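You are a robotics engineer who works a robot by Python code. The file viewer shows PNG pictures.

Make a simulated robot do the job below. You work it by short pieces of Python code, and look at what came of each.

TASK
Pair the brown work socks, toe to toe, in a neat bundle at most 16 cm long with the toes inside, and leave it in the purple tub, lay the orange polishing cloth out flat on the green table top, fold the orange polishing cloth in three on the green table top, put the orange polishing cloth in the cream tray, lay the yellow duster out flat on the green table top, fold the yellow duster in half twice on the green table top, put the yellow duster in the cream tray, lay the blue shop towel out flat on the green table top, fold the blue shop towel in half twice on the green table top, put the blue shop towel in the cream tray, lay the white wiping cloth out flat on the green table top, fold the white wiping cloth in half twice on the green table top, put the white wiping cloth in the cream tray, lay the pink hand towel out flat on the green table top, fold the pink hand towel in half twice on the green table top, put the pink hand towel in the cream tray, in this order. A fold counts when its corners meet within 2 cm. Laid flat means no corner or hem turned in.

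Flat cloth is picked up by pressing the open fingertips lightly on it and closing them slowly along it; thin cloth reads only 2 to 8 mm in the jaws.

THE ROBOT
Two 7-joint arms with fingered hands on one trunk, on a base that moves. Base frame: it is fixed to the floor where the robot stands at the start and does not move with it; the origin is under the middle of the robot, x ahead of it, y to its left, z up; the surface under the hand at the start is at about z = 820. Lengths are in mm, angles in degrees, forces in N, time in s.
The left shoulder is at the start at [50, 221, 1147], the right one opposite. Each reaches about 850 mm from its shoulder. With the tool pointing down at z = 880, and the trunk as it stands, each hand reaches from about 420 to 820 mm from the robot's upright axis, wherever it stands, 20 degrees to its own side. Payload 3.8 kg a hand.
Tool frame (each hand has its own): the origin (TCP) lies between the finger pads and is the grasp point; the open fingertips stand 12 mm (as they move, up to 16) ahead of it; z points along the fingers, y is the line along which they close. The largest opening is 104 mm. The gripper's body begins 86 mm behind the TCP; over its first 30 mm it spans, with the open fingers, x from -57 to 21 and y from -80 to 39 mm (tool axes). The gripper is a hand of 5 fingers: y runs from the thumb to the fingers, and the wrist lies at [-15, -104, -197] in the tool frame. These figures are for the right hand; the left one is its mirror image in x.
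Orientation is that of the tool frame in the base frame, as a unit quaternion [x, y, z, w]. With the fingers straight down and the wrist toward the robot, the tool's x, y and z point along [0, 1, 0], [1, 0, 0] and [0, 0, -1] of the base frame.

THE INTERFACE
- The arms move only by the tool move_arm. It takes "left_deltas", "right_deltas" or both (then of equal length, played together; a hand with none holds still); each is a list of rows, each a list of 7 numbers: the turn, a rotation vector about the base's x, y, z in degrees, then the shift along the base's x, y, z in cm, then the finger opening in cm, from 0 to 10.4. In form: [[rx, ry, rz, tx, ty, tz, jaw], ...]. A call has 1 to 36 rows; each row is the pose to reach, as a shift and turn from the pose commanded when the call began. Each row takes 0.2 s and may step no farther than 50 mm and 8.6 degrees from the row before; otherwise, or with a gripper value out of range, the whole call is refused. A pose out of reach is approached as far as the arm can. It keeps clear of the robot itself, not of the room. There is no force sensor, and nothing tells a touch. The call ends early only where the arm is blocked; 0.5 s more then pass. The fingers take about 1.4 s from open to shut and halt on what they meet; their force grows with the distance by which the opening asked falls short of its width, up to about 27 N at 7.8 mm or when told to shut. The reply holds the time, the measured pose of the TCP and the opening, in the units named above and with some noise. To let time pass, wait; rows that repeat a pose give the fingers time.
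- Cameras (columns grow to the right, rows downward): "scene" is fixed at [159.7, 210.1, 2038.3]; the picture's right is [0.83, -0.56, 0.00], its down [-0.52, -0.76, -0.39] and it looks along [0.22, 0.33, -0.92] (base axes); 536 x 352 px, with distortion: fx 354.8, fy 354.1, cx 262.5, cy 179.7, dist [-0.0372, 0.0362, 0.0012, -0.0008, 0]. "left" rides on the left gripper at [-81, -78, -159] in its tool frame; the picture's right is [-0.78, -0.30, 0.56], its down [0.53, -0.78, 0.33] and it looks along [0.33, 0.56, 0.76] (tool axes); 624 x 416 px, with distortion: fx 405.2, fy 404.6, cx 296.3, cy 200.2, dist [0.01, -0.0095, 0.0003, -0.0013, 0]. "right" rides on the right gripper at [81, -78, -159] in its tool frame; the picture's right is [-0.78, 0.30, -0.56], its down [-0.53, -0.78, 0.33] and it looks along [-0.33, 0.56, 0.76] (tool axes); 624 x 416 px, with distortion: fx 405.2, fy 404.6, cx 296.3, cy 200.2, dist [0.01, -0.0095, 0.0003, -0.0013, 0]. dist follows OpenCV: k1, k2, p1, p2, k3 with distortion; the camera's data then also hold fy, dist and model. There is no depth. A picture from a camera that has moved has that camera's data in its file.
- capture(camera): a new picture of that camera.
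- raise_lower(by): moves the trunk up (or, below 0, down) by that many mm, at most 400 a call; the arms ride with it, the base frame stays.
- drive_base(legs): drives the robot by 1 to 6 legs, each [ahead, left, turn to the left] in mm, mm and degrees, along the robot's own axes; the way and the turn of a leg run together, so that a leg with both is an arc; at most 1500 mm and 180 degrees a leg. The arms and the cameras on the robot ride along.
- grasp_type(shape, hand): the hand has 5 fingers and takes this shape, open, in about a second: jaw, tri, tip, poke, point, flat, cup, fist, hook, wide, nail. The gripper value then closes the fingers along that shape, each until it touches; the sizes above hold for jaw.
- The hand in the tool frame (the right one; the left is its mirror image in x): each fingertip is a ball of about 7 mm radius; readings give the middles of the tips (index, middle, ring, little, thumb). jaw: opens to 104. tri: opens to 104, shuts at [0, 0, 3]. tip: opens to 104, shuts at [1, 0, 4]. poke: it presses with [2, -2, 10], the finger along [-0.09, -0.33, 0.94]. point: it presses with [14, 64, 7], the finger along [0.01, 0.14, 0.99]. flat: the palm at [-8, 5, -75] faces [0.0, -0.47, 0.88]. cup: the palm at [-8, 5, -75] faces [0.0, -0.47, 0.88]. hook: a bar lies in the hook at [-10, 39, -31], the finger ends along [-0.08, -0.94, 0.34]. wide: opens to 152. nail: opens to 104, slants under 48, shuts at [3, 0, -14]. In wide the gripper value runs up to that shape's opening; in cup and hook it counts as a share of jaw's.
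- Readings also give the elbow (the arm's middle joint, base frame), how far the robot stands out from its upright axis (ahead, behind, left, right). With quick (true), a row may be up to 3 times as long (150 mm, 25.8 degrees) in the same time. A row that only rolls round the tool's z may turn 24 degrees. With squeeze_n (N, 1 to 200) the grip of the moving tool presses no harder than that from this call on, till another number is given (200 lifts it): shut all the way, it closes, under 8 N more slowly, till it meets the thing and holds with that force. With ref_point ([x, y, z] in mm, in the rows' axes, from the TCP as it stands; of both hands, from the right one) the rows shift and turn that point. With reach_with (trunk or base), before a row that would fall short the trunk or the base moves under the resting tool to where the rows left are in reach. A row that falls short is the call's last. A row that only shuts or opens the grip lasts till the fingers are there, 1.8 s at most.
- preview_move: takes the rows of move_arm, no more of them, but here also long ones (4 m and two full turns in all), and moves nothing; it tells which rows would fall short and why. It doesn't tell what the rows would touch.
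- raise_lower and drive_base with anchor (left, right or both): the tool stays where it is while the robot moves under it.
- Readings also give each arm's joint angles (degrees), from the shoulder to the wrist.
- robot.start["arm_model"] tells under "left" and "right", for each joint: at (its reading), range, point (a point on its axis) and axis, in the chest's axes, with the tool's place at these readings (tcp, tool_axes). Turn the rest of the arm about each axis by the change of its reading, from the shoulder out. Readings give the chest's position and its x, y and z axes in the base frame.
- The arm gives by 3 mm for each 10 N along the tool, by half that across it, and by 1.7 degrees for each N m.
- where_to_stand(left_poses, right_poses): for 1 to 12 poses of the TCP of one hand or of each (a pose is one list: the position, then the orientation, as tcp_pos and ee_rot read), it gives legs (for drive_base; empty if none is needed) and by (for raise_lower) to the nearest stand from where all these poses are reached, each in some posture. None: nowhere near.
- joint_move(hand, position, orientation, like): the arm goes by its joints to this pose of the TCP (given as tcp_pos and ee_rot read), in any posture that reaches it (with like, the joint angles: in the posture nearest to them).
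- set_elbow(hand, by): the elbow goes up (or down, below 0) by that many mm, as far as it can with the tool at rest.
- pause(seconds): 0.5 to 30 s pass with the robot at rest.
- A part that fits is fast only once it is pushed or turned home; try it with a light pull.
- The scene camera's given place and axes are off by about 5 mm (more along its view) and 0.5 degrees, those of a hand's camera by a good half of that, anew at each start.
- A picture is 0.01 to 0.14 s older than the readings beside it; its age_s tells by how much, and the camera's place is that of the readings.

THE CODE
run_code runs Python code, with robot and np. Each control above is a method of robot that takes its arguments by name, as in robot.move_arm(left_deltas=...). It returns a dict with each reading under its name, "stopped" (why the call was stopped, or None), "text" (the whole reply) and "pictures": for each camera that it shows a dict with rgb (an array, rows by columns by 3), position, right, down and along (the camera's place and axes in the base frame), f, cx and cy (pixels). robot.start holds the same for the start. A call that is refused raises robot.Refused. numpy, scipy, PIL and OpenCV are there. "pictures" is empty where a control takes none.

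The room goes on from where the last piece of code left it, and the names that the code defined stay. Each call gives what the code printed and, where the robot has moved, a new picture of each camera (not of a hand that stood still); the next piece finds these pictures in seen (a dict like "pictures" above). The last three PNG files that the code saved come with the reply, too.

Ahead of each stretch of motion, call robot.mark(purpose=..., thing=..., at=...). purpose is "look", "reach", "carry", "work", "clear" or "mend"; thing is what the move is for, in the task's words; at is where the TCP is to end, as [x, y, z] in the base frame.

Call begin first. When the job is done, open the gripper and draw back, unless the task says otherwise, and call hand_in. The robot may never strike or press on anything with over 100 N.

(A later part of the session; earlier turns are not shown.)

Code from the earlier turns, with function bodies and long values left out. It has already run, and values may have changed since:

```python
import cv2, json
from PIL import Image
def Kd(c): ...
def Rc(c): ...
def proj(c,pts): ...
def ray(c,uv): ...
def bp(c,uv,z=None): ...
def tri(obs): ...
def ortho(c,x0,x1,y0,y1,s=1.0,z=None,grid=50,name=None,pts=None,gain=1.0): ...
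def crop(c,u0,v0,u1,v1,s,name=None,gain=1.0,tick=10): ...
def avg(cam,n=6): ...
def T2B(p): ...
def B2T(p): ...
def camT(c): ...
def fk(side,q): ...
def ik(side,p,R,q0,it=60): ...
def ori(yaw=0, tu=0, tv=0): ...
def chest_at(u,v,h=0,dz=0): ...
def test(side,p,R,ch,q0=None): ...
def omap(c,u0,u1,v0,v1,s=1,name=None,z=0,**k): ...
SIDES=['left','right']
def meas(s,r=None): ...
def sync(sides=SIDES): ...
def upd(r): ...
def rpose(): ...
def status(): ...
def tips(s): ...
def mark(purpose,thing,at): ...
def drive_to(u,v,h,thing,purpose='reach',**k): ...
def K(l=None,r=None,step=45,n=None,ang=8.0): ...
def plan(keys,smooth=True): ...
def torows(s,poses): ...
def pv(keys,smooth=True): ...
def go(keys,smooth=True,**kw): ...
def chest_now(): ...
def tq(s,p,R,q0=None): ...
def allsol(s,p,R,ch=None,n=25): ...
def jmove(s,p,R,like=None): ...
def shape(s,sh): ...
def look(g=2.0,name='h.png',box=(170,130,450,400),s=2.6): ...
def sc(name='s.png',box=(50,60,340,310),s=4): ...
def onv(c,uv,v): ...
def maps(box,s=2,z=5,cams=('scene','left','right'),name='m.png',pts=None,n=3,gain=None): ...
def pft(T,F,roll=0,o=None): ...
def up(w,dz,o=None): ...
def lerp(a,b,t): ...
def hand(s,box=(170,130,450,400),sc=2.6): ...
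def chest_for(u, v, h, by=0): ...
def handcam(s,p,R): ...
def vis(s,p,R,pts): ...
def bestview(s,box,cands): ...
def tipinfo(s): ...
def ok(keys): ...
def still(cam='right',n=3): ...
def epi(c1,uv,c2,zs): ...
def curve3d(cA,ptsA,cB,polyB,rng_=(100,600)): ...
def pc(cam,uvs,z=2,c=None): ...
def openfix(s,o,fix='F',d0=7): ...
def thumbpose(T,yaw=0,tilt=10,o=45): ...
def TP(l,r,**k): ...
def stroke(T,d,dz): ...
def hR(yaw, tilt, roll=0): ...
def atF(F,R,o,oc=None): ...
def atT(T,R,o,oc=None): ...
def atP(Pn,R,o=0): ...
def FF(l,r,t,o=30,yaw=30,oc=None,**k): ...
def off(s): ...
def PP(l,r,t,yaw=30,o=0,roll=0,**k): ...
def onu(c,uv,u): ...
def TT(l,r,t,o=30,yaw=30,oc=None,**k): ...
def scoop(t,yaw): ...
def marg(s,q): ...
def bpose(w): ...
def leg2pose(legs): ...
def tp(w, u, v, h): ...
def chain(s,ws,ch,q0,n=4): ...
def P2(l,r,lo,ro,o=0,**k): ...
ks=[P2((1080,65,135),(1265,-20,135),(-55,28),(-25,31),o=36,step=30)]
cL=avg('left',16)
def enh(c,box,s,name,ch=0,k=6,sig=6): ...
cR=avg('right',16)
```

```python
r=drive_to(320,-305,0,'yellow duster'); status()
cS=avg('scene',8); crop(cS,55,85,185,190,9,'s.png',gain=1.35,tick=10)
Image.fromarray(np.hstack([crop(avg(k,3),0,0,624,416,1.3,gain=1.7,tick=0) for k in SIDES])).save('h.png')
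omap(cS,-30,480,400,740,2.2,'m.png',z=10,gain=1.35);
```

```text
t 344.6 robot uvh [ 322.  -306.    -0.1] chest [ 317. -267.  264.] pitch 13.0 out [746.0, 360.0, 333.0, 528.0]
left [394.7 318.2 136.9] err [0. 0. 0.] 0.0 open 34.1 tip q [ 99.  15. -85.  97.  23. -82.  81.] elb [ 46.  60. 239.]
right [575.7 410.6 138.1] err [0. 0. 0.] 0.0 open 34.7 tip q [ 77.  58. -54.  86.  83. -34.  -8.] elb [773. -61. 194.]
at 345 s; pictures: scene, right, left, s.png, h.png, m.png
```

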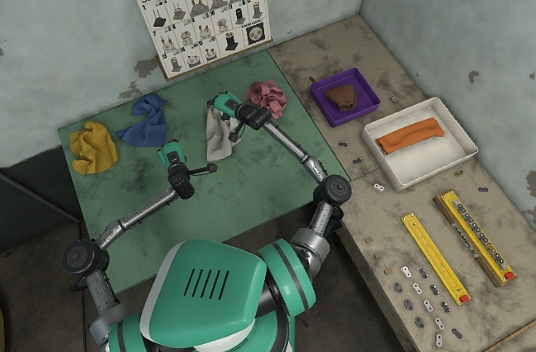

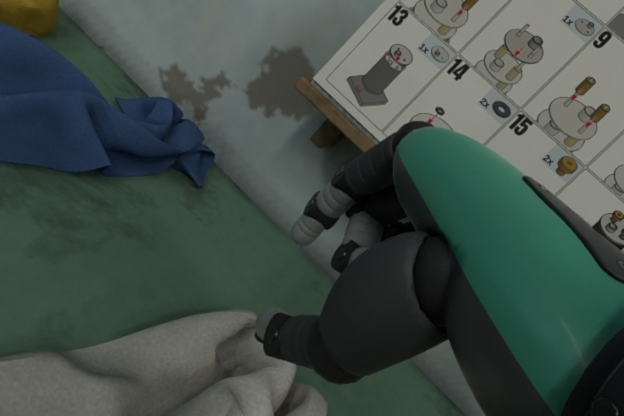

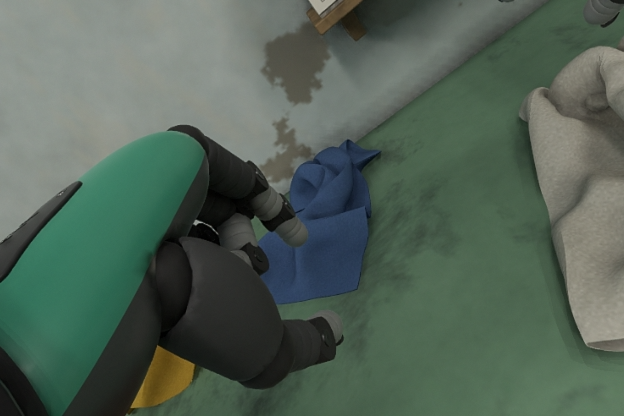

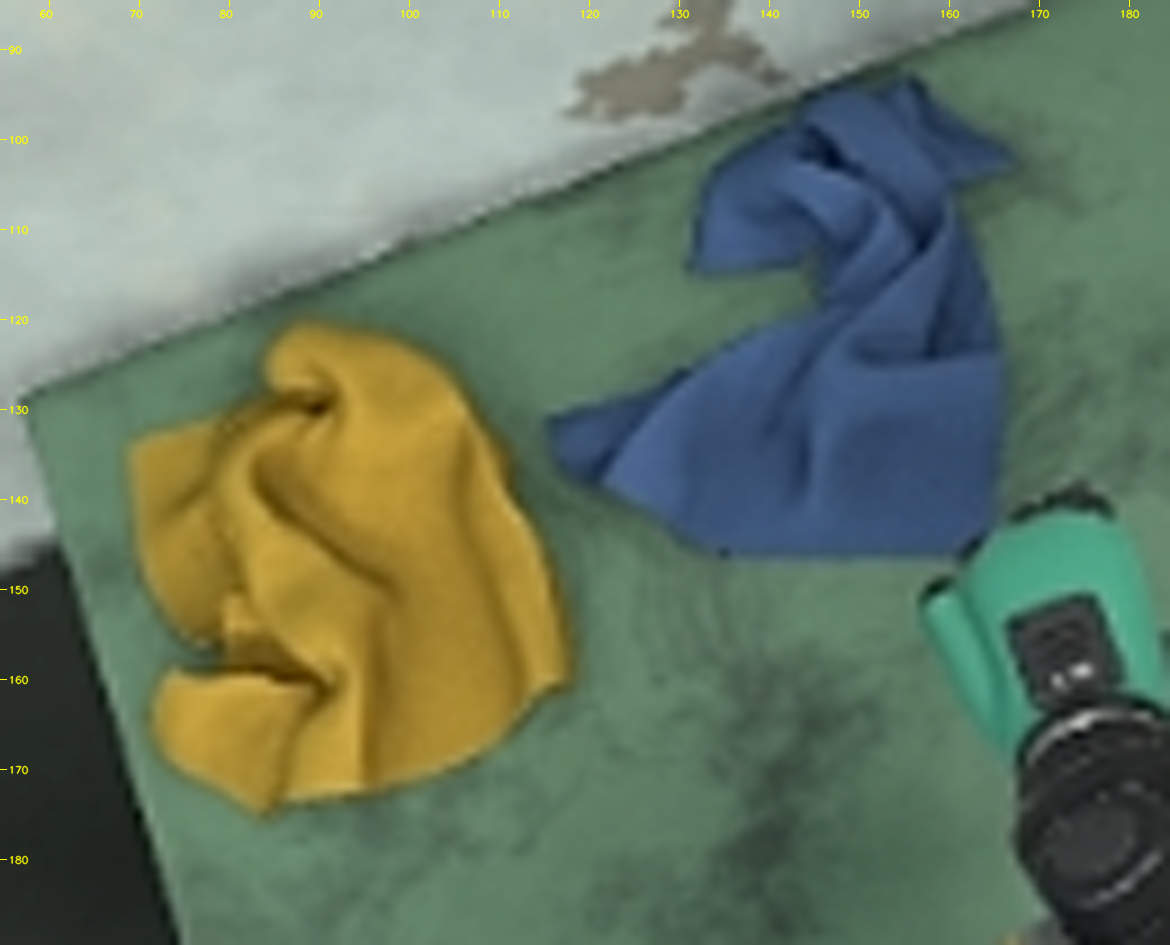

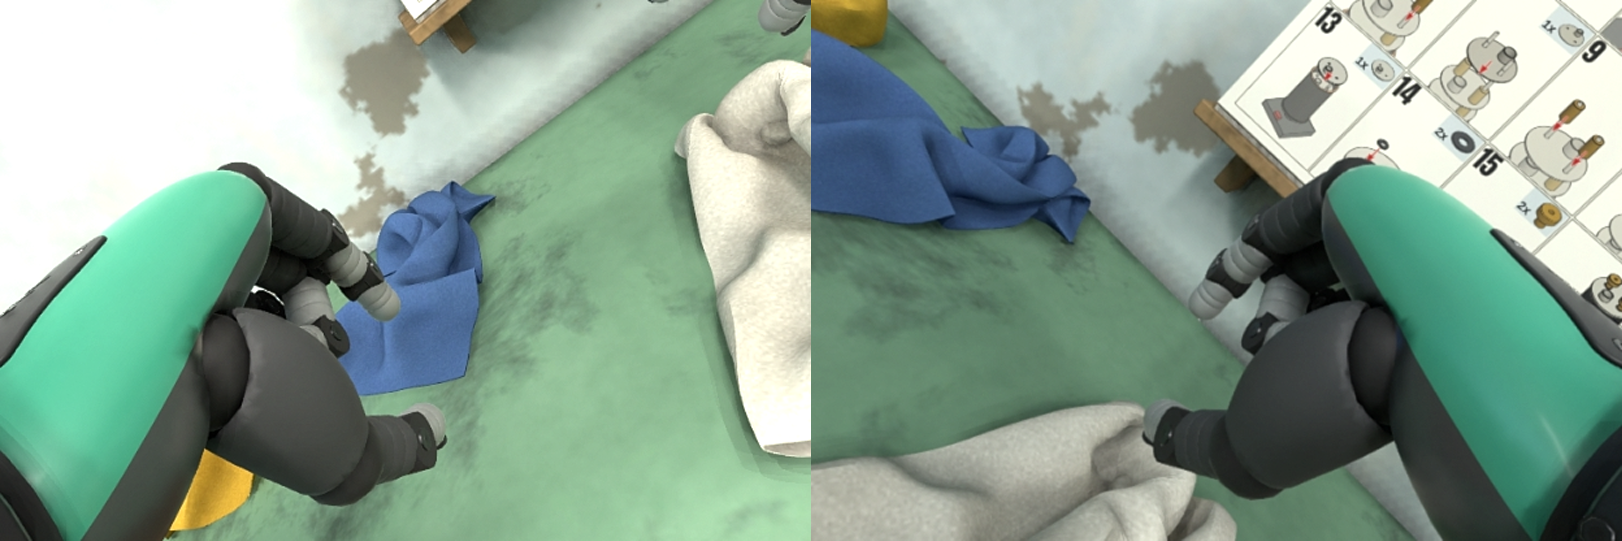

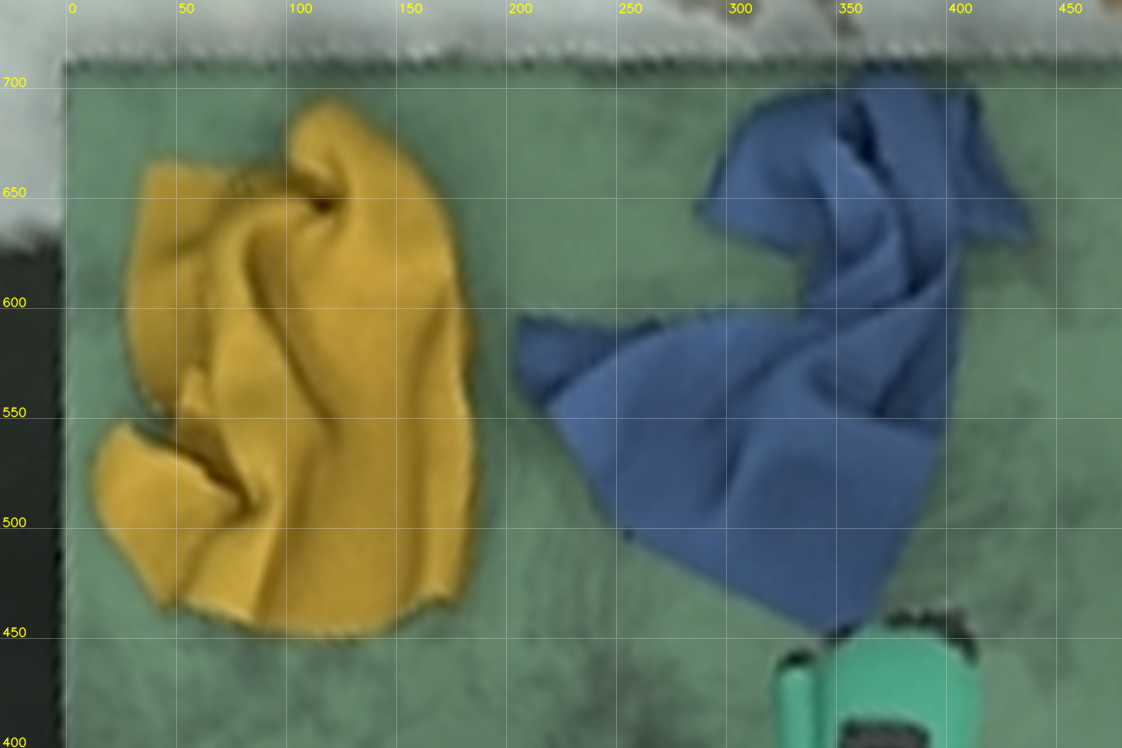

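```python
pts=[(178,465,10),(180,520,15),(130,455,5),(45,465,10),(180,600,15)]
for P_,o_ in [((110,380,100),(-15,30)),((90,400,110),(-15,25)),((60,400,120),(-20,25)),((120,400,90),(-25,25))]:
    w=atP(P_,hR(*o_),40); print(P_,o_,vis('left',w[0],w[1],pts),proj(handcam('left',w[0],w[1]),pts).round().tolist(),tq('left',w[0],w[1])[:3])
for P_,o_ in [((400,400,130),(0,-70,0)),((380,420,120),(0,-60,10)),((380,400,120),(10,-60,10)),((350,420,110),(10,-65,10))]:
    w=atP(P_,ori(*o_),40); print(P_,o_,vis('right',w[0],w[1],pts),proj(handcam('right',w[0],w[1]),pts).round().tolist(),tq('right',w[0],w[1]))
```

```text
(110, 380, 100) (-15, 30) [ True  True  True False  True] [[428.0, 233.0], [396.0, 200.0], [387.0, 285.0], [292.0, 343.0], [365.0, 173.0]] (array([ 87.,  61., -76., 103.,  38., -35.,  49.]), np.float64(0.0), np.float64(0.0))
(90, 400, 110) (-15, 25) [ True  True  True False  True] [[462.0, 222.0], [422.0, 186.0], [421.0, 277.0], [322.0, 339.0], [381.0, 156.0]] (array([ 90.,  58., -75.,  95.,  54., -38.,  34.]), np.float64(0.0), np.float64(0.0))
(60, 400, 120) (-20, 25) [ True  True  True  True  True] [[486.0, 203.0], [439.0, 175.0], [450.0, 258.0], [355.0, 326.0], [392.0, 152.0]] (array([ 92.,  61., -75.,  91.,  71., -34.,  15.]), np.float64(0.0), np.float64(0.0))
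(120, 400, 90) (-25, 25) [ True  True  True False  True] [[396.0, 238.0], [357.0, 208.0], [362.0, 297.0], [268.0, 376.0], [318.0, 184.0]] (array([ 90.,  56., -78.,  91.,  67., -31.,  18.]), np.float64(0.0), np.float64(0.0))
(400, 400, 130) (0, -70, 0) [ True  True  True  True  True] [[206.0, 284.0], [225.0, 238.0], [177.0, 294.0], [137.0, 285.0], [250.0, 185.0]] (array([ 65.,  34., -37.,  74.,  97., -44.,  32.]), np.float64(0.0), np.float64(0.0), array([684., -14., 117.]))
(380, 420, 120) (0, -60, 10) [ True  True  True  True  True] [[152.0, 312.0], [179.0, 263.0], [113.0, 322.0], [60.0, 308.0], [212.0, 208.0]] (array([ 70.,  35., -49.,  78.,  82., -32.,  41.]), np.float64(0.0), np.float64(0.0), array([688.,  -5., 136.]))
(380, 400, 120) (10, -60, 10) [ True  True  True  True  True] [[168.0, 297.0], [200.0, 256.0], [130.0, 303.0], [83.0, 285.0], [238.0, 212.0]] (array([ 65.,  37., -44.,  81.,  90., -30.,  24.]), np.float64(0.0), np.float64(0.0), array([695., -21., 119.]))
(350, 420, 110) (10, -65, 10) [ True  True  True  True  True] [[189.0, 321.0], [221.0, 275.0], [149.0, 329.0], [101.0, 311.0], [260.0, 225.0]] (array([ 63.,  27., -40.,  73.,  93., -30.,  16.]), np.float64(0.0), np.float64(0.0), array([653.,  -8.,  99.]))
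at 345 s; pictures: none, as the robot has not moved
```

```python
ks=[K(l=atP((110,385,95),hR(-15,28),40),r=atP((390,405,130),ori(0,-65,5),40),step=40)]
if ok(ks):
    mark('reach','yellow duster',(110,385,95)); go(ks)
    cL=avg('left',8); cR=avg('right',8); cS=avg('scene',4)
    crop(cL,270,110,500,360,4,'h.png',gain=1.6,tick=20); crop(cR,20,160,280,360,4,'h2.png',gain=1.9,tick=20)
```

```text
at 348 s; pictures: scene, right, left, h.png, h2.png
```

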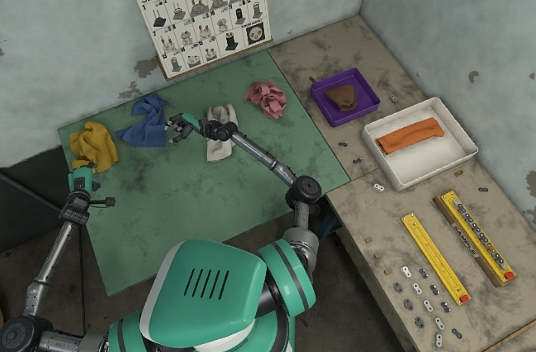

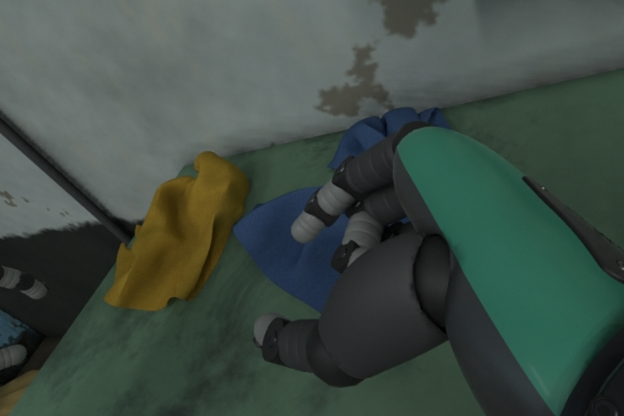

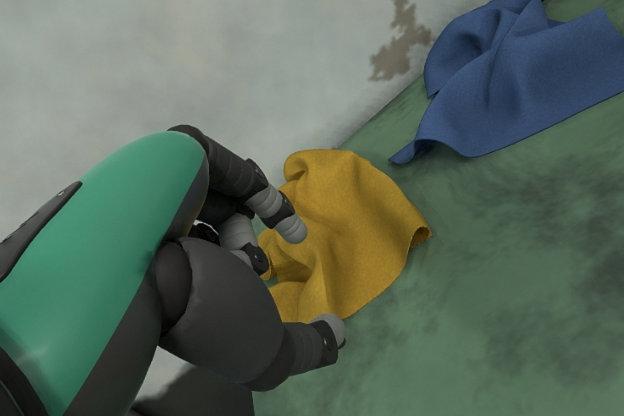

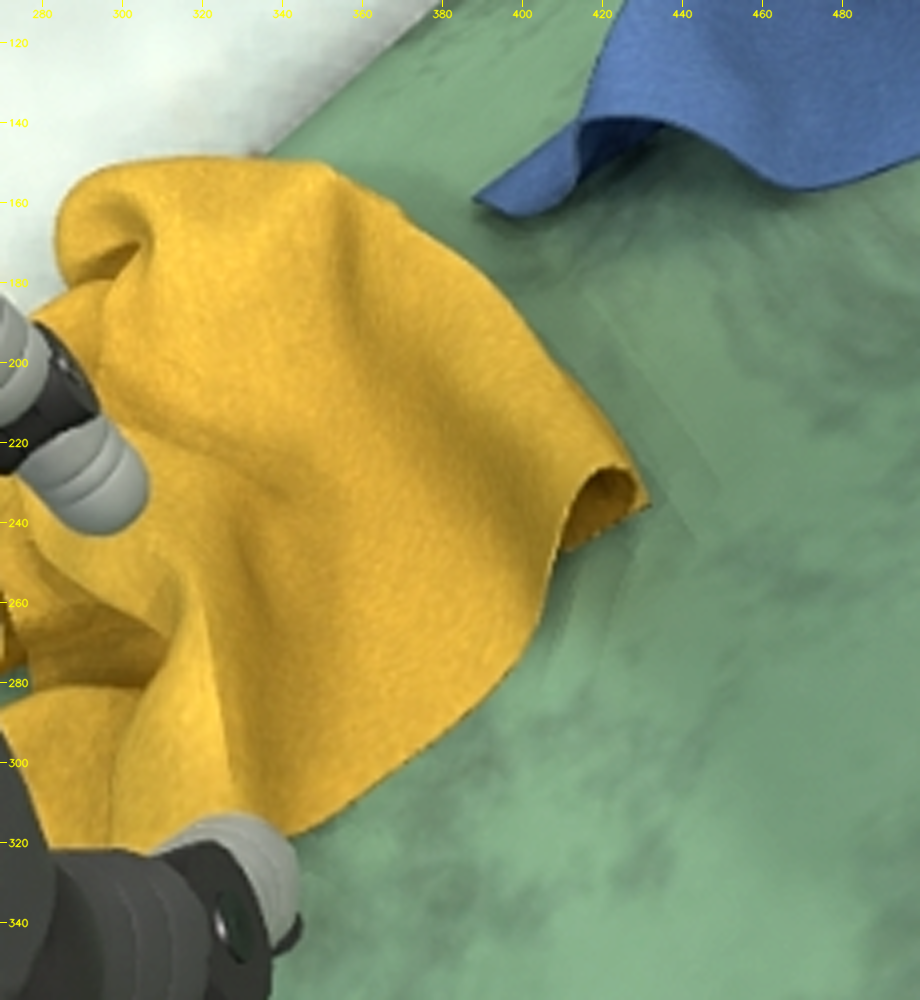

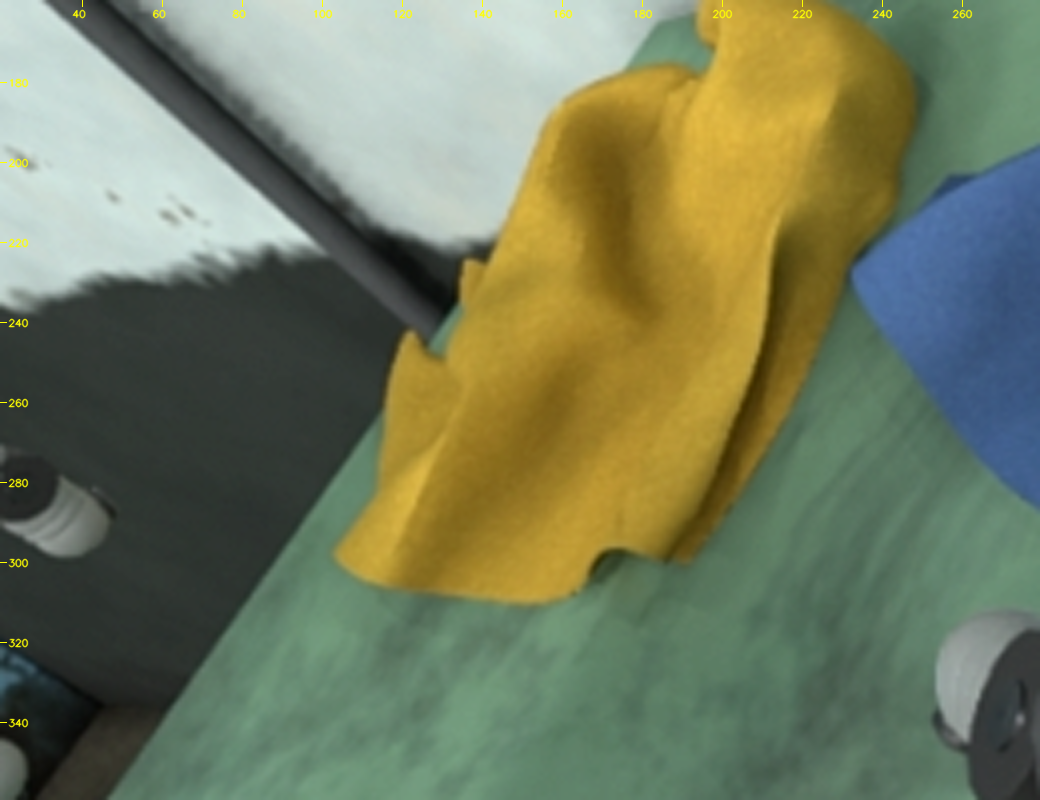

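```python
L,Rr=camT(cL),camT(cR)
Image.fromarray(np.hstack([crop(cL,385,195,445,275,10,gain=1.8,tick=10),crop(cR,150,250,220,330,10,gain=2.2,tick=10)])).save('h.png')
for n,a,b in [('top',(421,226),(172,296)),('rfoot',(429,232),(186,299)),('point',(432,236),(193,300)),('lfoot',(404,264),(162,309)),('blue c',(388,159),(264,203))]:
    p,e=tri([(L,a),(Rr,b)]); print(n,p.round(1),e, bp(L,[a],2).round(1),bp(Rr,[b],2).round(1))
```

```text
top [172.2 459.9  18.6] [1.2, 1.2] [[174.6 479.2   2. ]] [[148.3 471.2   2. ]]
rfoot [174.9 466.2   4. ] [0.5, 0.5] [[175.2 467.9   2. ]] [[171.7 468.    2. ]]
point [175.3 470.3  -4.3] [0.3, 0.3] [[174.5 462.3   2. ]] [[182.4 467.    2. ]]
lfoot [146.1 455.1   3.9] [0.5, 0.5] [[145.9 458.1   2. ]] [[144.2 455.6   2. ]]
blue c [205.4 609.4  -6.7] [1.7, 1.7] [[203.  596.7   2. ]] [[216.8 597.5   2. ]]
at 348 s; pictures: h.png
```

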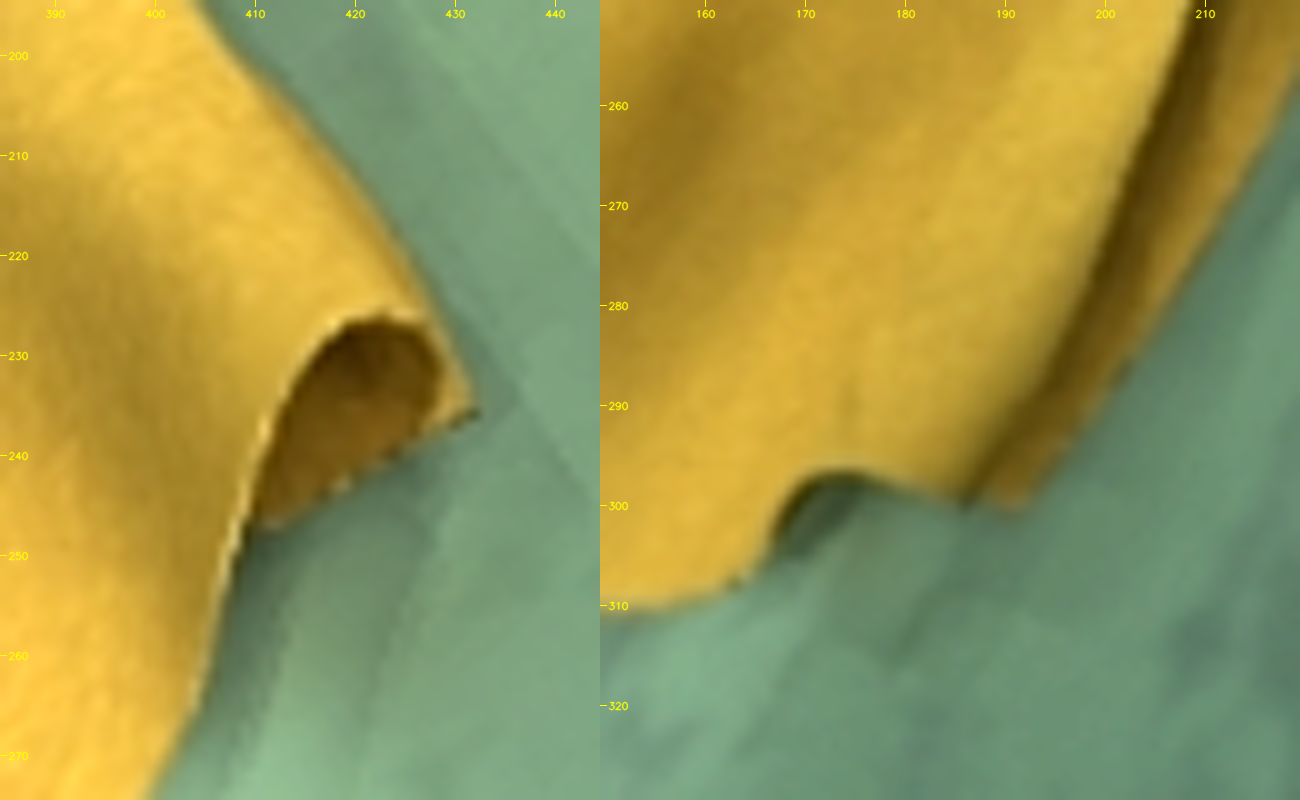

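```python
Ry=hR(-4,45)
ks=[K(l=atT((155,415,35),hR(-7,40),34),step=25),K(l=atT((164,443,9),Ry,34),step=12)]
if ok(ks+[K(l=atT((165,474,8),Ry,34))]):
    mark('reach','yellow duster',(166,485,25)); go(ks); tipinfo('left')
    cL=avg('left',4); cR=avg('right',4)
    Image.fromarray(np.hstack([crop(cL,240,190,440,380,4,gain=1.7,tick=20),crop(cR,80,210,280,400,4,gain=2.1,tick=20)])).save('h.png')
```

```text
left open 33.6 err [-1.3  0.3  0.2] tool [[-0.2, 23.4, 3.7], [-0.7, -24.9, 3.4]] F,T [[165.3, 477.3, 42.1], [163.4, 442.9, 8.2]]
at 350 s; pictures: scene, left, h.png
```

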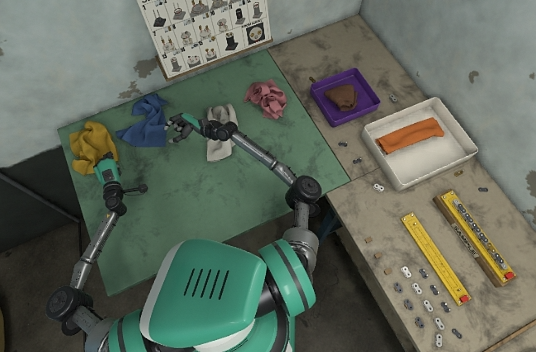

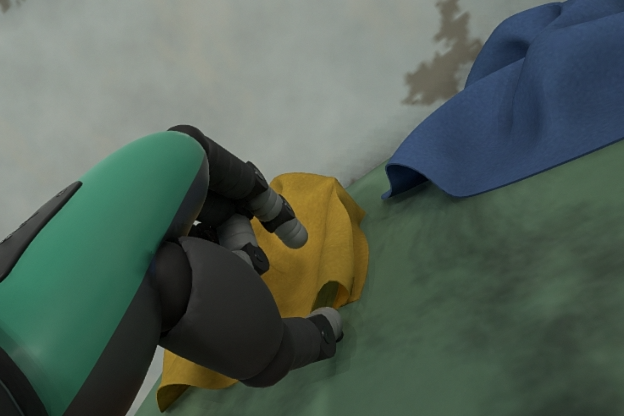

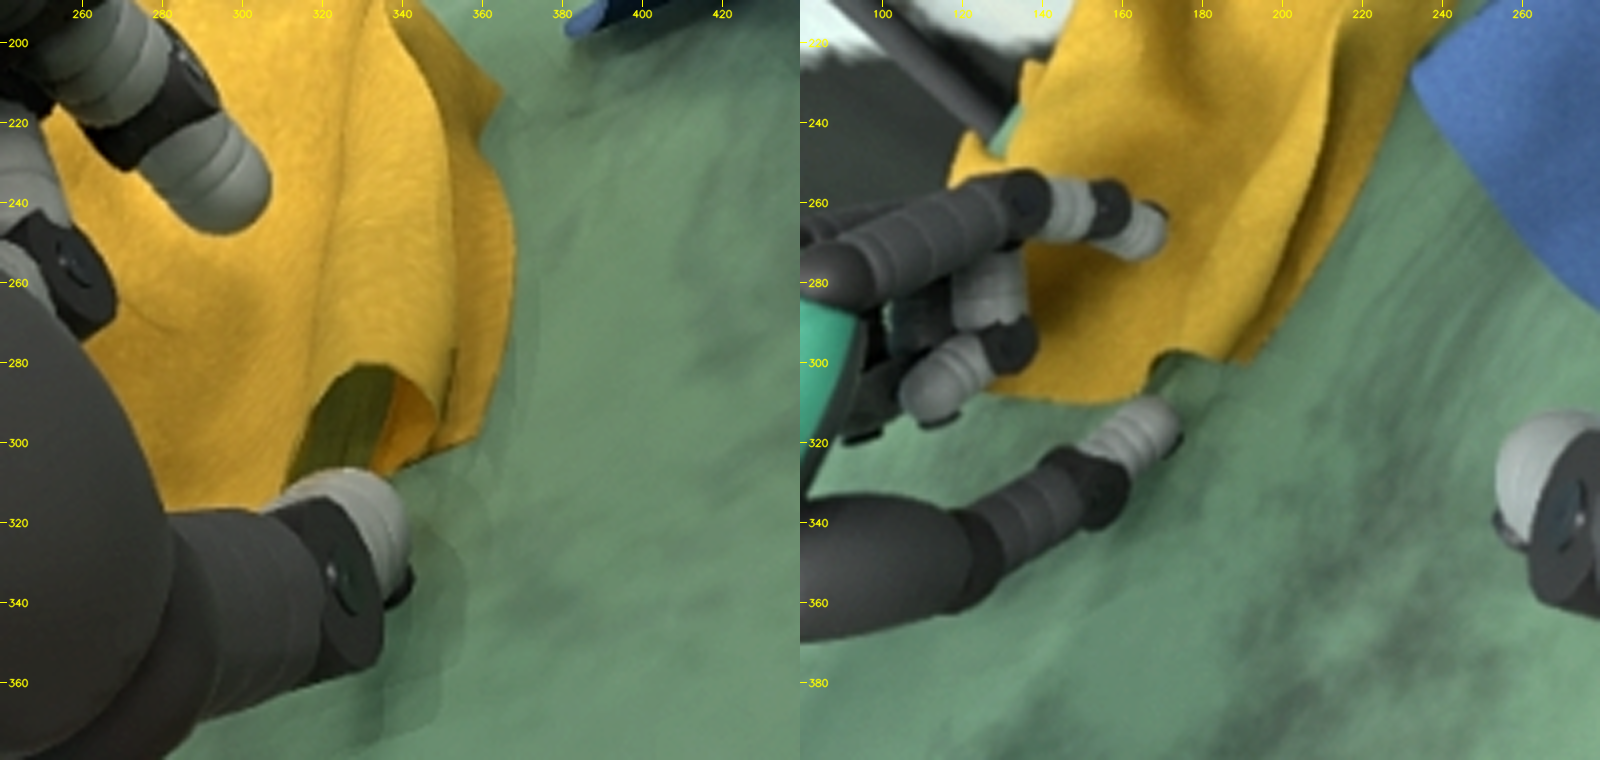

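```python
L,Rr=camT(cL),camT(cR)
print(tri([(L,(335,280)),(Rr,(173,296))]),onv(cL,[(311,311),(333,280),(348,295),(335,307),(359,299)],461).round())
k1=K(l=atT((167.5,472,8.3),Ry,34),n=4)
k2=K(l=atP((169,476,19),Ry,0),n=5)
go([k1]); go([k2,K(l=k2['left'],n=2)],squeeze_n=8); tipinfo('left')
cL=avg('left',3); cR=avg('right',3)
Image.fromarray(np.hstack([crop(cL,240,190,440,380,4,gain=1.7,tick=20),crop(cR,80,210,280,400,4,gain=2.1,tick=20)])).save('h.png')
```

```text
(array([172.62737023, 461.21754113,  16.7823838 ]), [1.9, 1.9]) [[154. 461.   8.]
 [173. 461.  16.]
 [174. 461.   5.]
 [165. 461.   3.]
 [177. 461.   1.]]
left open 8.3 err [-2.2  0.3 -0.9] tool [[-1.6, 7.0, 3.0], [0.1, -7.8, 1.9]] F,T [[168.8, 480.8, 23.3], [166.2, 469.7, 13.7]]
at 355 s; pictures: scene, left, h.png
```

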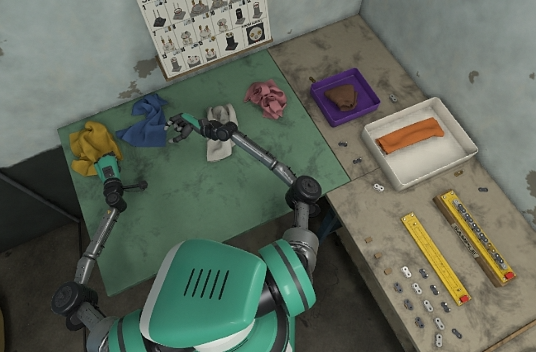

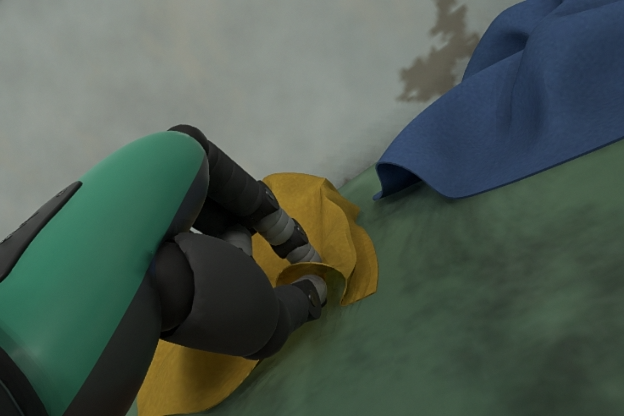

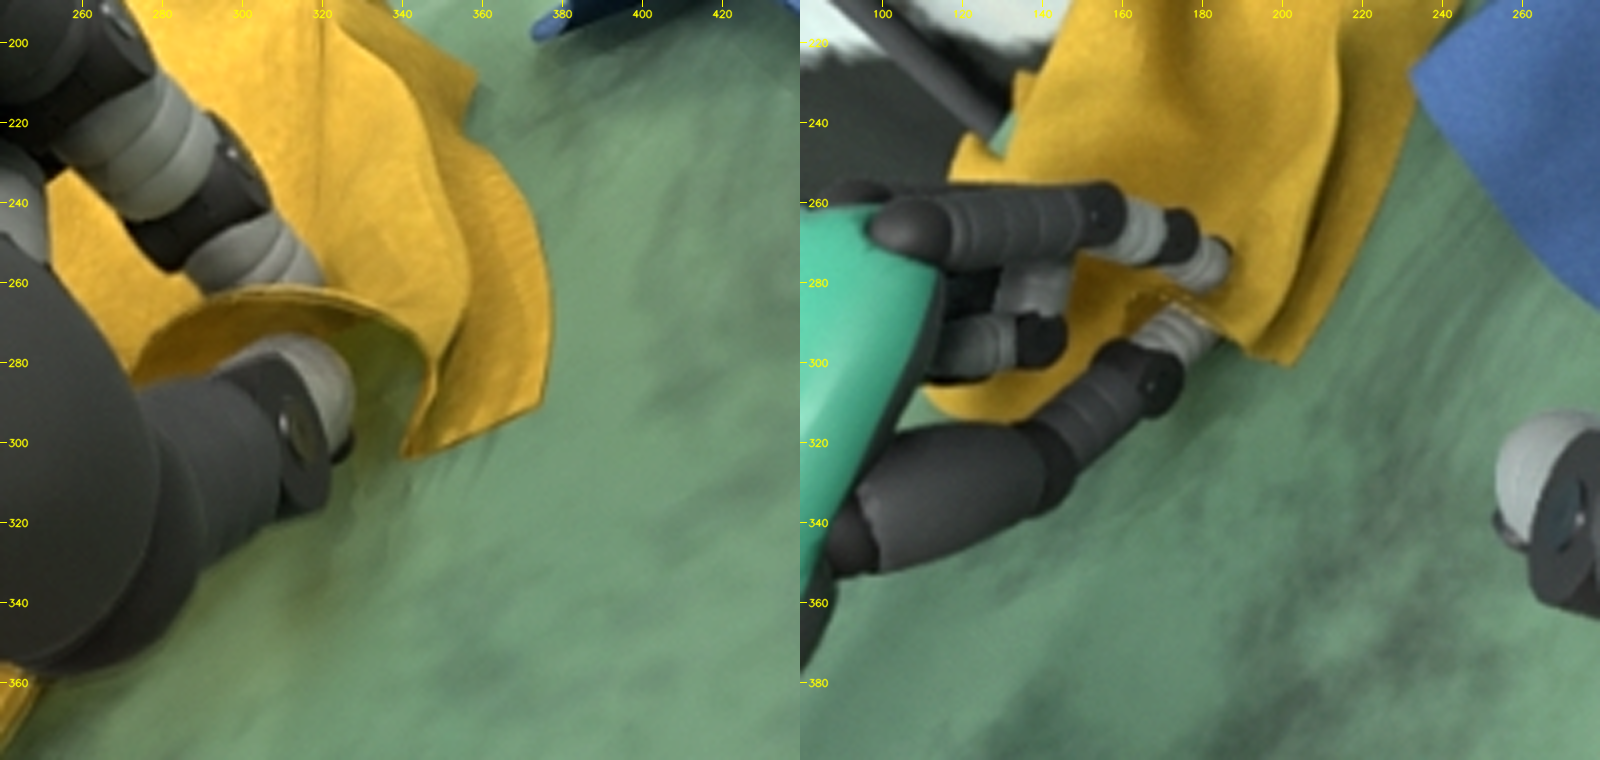

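```python
ks=[K(l=atP((170,470,50),hR(-4,45)),step=14),K(l=atP((190,420,150),hR(-4,45)),step=28)]
if ok(ks):
    mark('carry','yellow duster',(190,420,150)); go(ks); tipinfo('left')
    cL=avg('left',4); cR=avg('right',4)
    Image.fromarray(np.hstack([crop(cL,230,180,450,410,3.5,gain=1.7,tick=20),crop(cR,0,60,260,290,3.5,gain=2.1,tick=20)])).save('h.png')
```

```text
left open 6.3 err [-1.  -0.3  0.5] tool [[-2.3, 5.2, 3.0], [2.3, -7.9, 1.4]] F,T [[191.6, 422.9, 154.4], [186.2, 412.9, 146.3]]
at 363 s; pictures: scene, left, h.png
```

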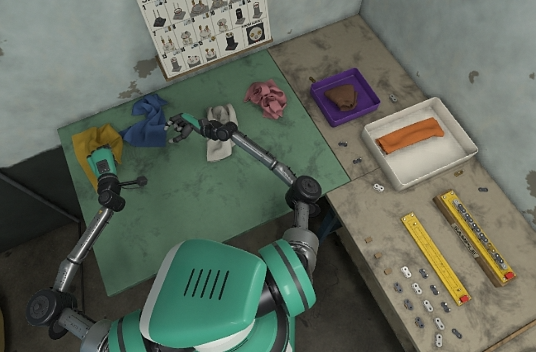

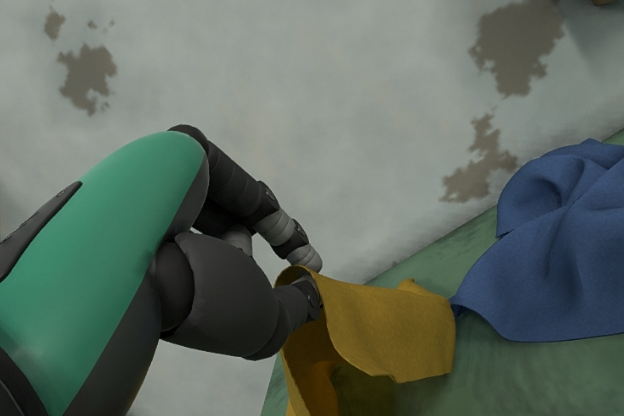

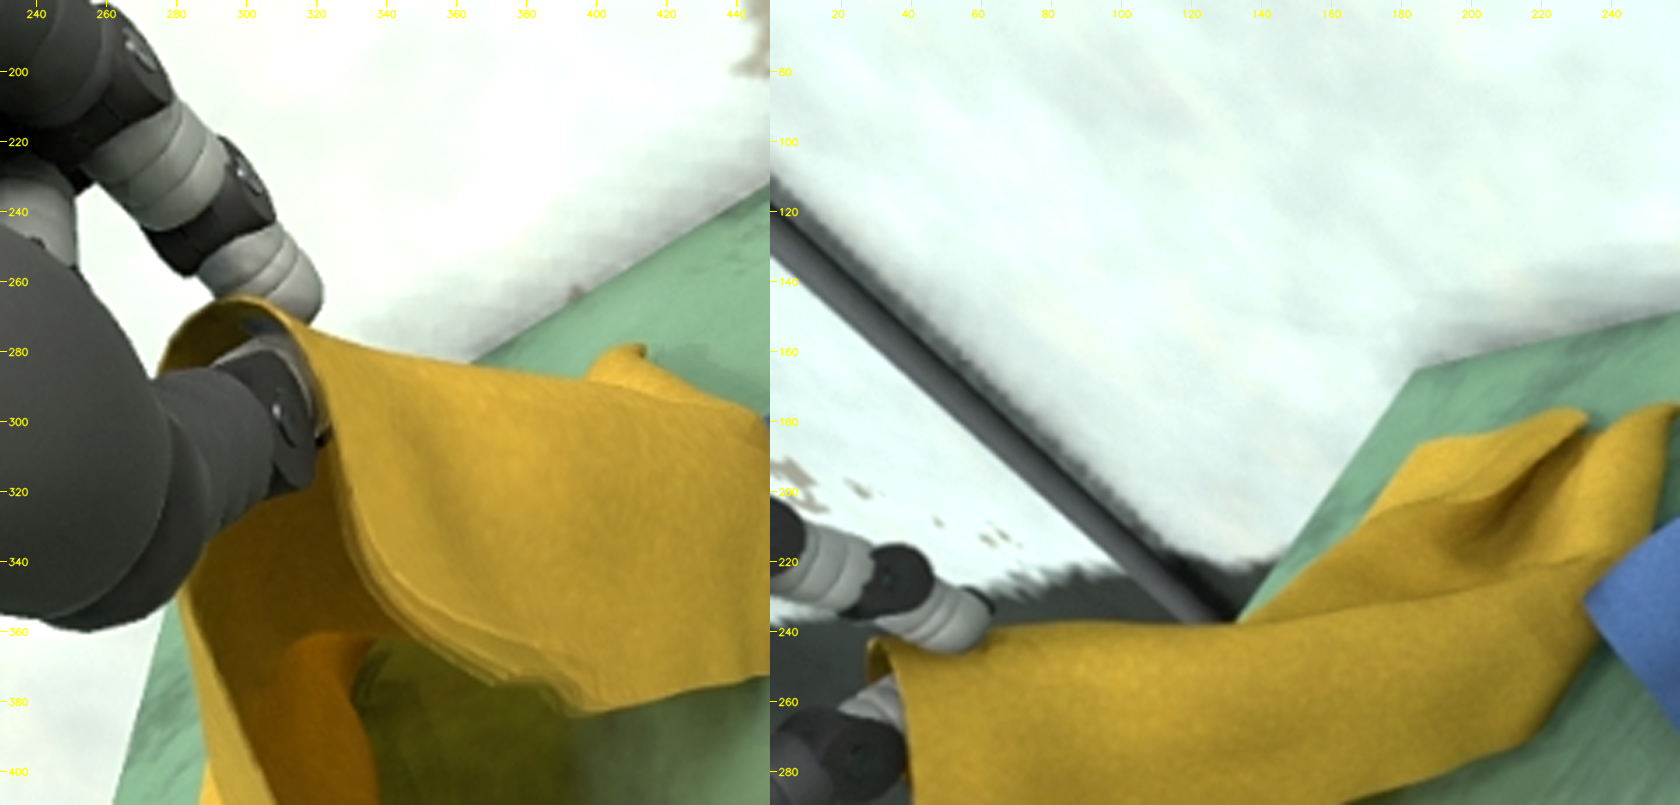

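```python
still('left')
cL=avg('left',3); cR=avg('right',3); cS=avg('scene',3)
Image.fromarray(np.hstack([crop(cL,230,230,480,416,3.5,gain=1.7,tick=20),crop(cR,0,200,260,386,3.5,gain=2.1,tick=20)])).save('h.png')
crop(cS,55,105,165,215,8,'s.png',gain=1.35,tick=10);
```

```text
[None, None, None] [0, 0]
at 366 s; pictures: h.png, s.png
```

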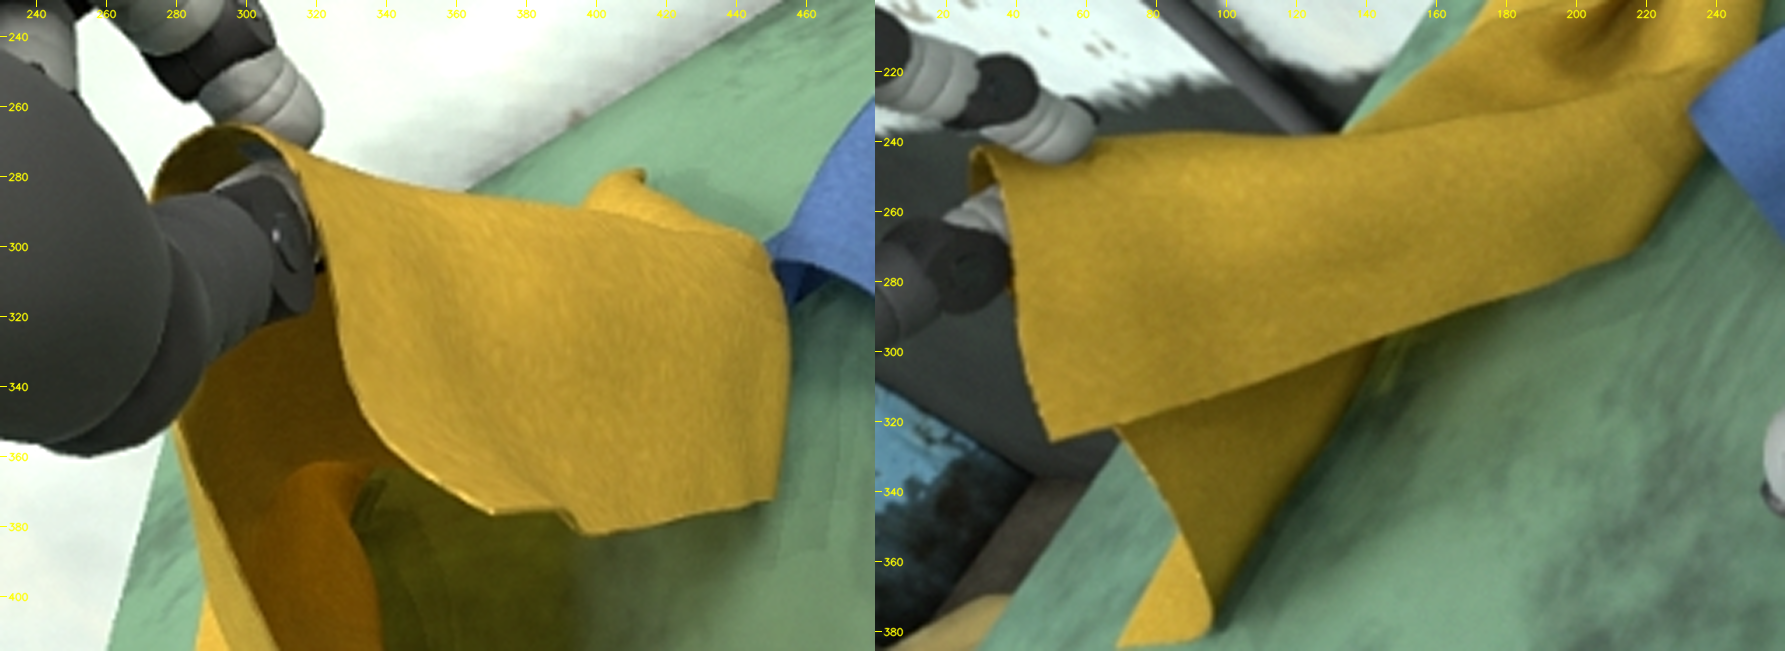

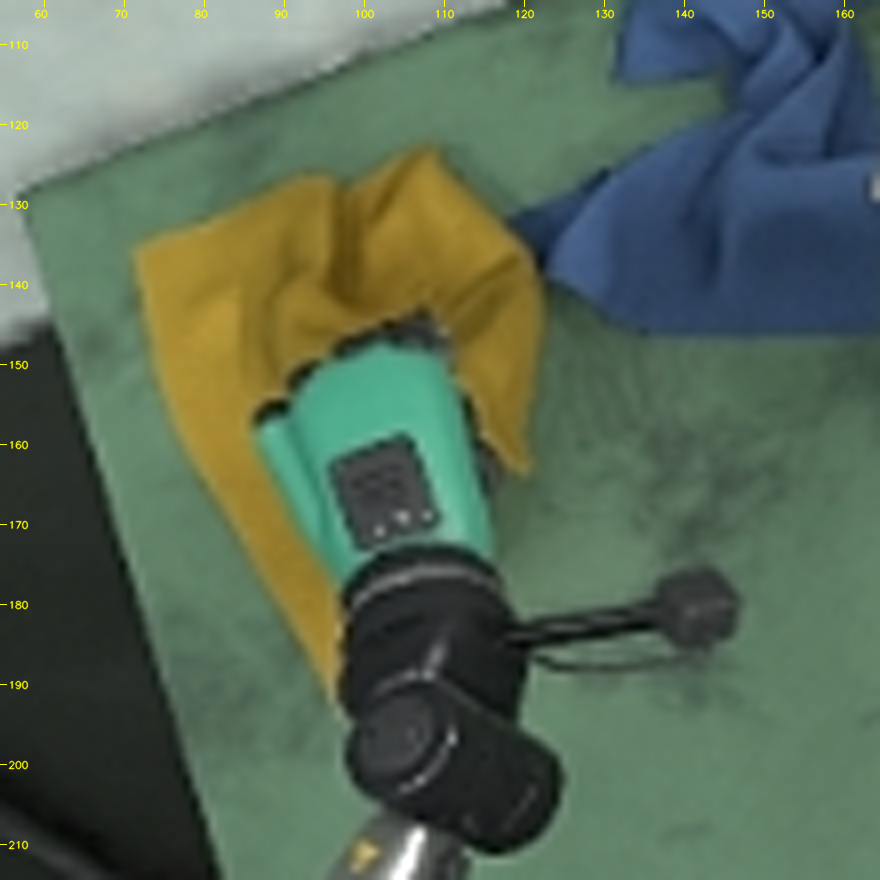

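```python
print(tri([(camT(cL),(370,376)),(camT(cR),(50,325.5)),(camT(cS),(120,163.5))]))
mark('carry','yellow duster',(190,420,295))
r=upd(robot.raise_lower(by=145)); sync(); status()
ks=[K(l=atP((215,370,375),hR(-10,45)),r=atP((380,350,200),ori(0,-70,0),40),step=25)]
if ok(ks):
    mark('carry','yellow duster',(215,370,375)); go(ks); tipinfo('left'); still('right',4)
    cL=avg('left',2); cR=avg('right',2); cS=avg('scene',2)
    crop(cS,55,105,205,255,6,'s.png',gain=1.35,tick=10); crop(cR,0,0,420,416,2.3,'h.png',gain=2.1,tick=20)
```

```text
(array([200.33359271, 377.49243067, 118.78082628]), [2.4, 1.4, 3.5])
t 368.4 robot uvh [ 322.2 -305.9   -0.1] chest [ 318. -315.  417.] pitch 3.5 out [757.0, 360.0, 399.0, 372.0]
left [188.4 418.3 296.2] err [0. 0. 0.] 0.0 open 6.3 tip q [ 51.  24. -37.  88.  -2. -44.  43.] elb [ -5. -57. 247.]
right [392.4 406.2 273.4] err [0. 0. 0.] 0.0 open 38.6 tip q [ 58.  19. -26.  59.  81. -48.  22.] elb [615. -31. 272.]
left open 6.3 err [ 0.4 -1.2  1.2] tool [[-2.3, 5.2, 3.0], [2.3, -7.9, 1.4]] F,T [[218.2, 371.7, 380.1], [211.9, 362.3, 372.0]]
[None, None, None, None] [11747, 10288, 6005]
at 373 s; pictures: scene, right, left, s.png, h.png
```

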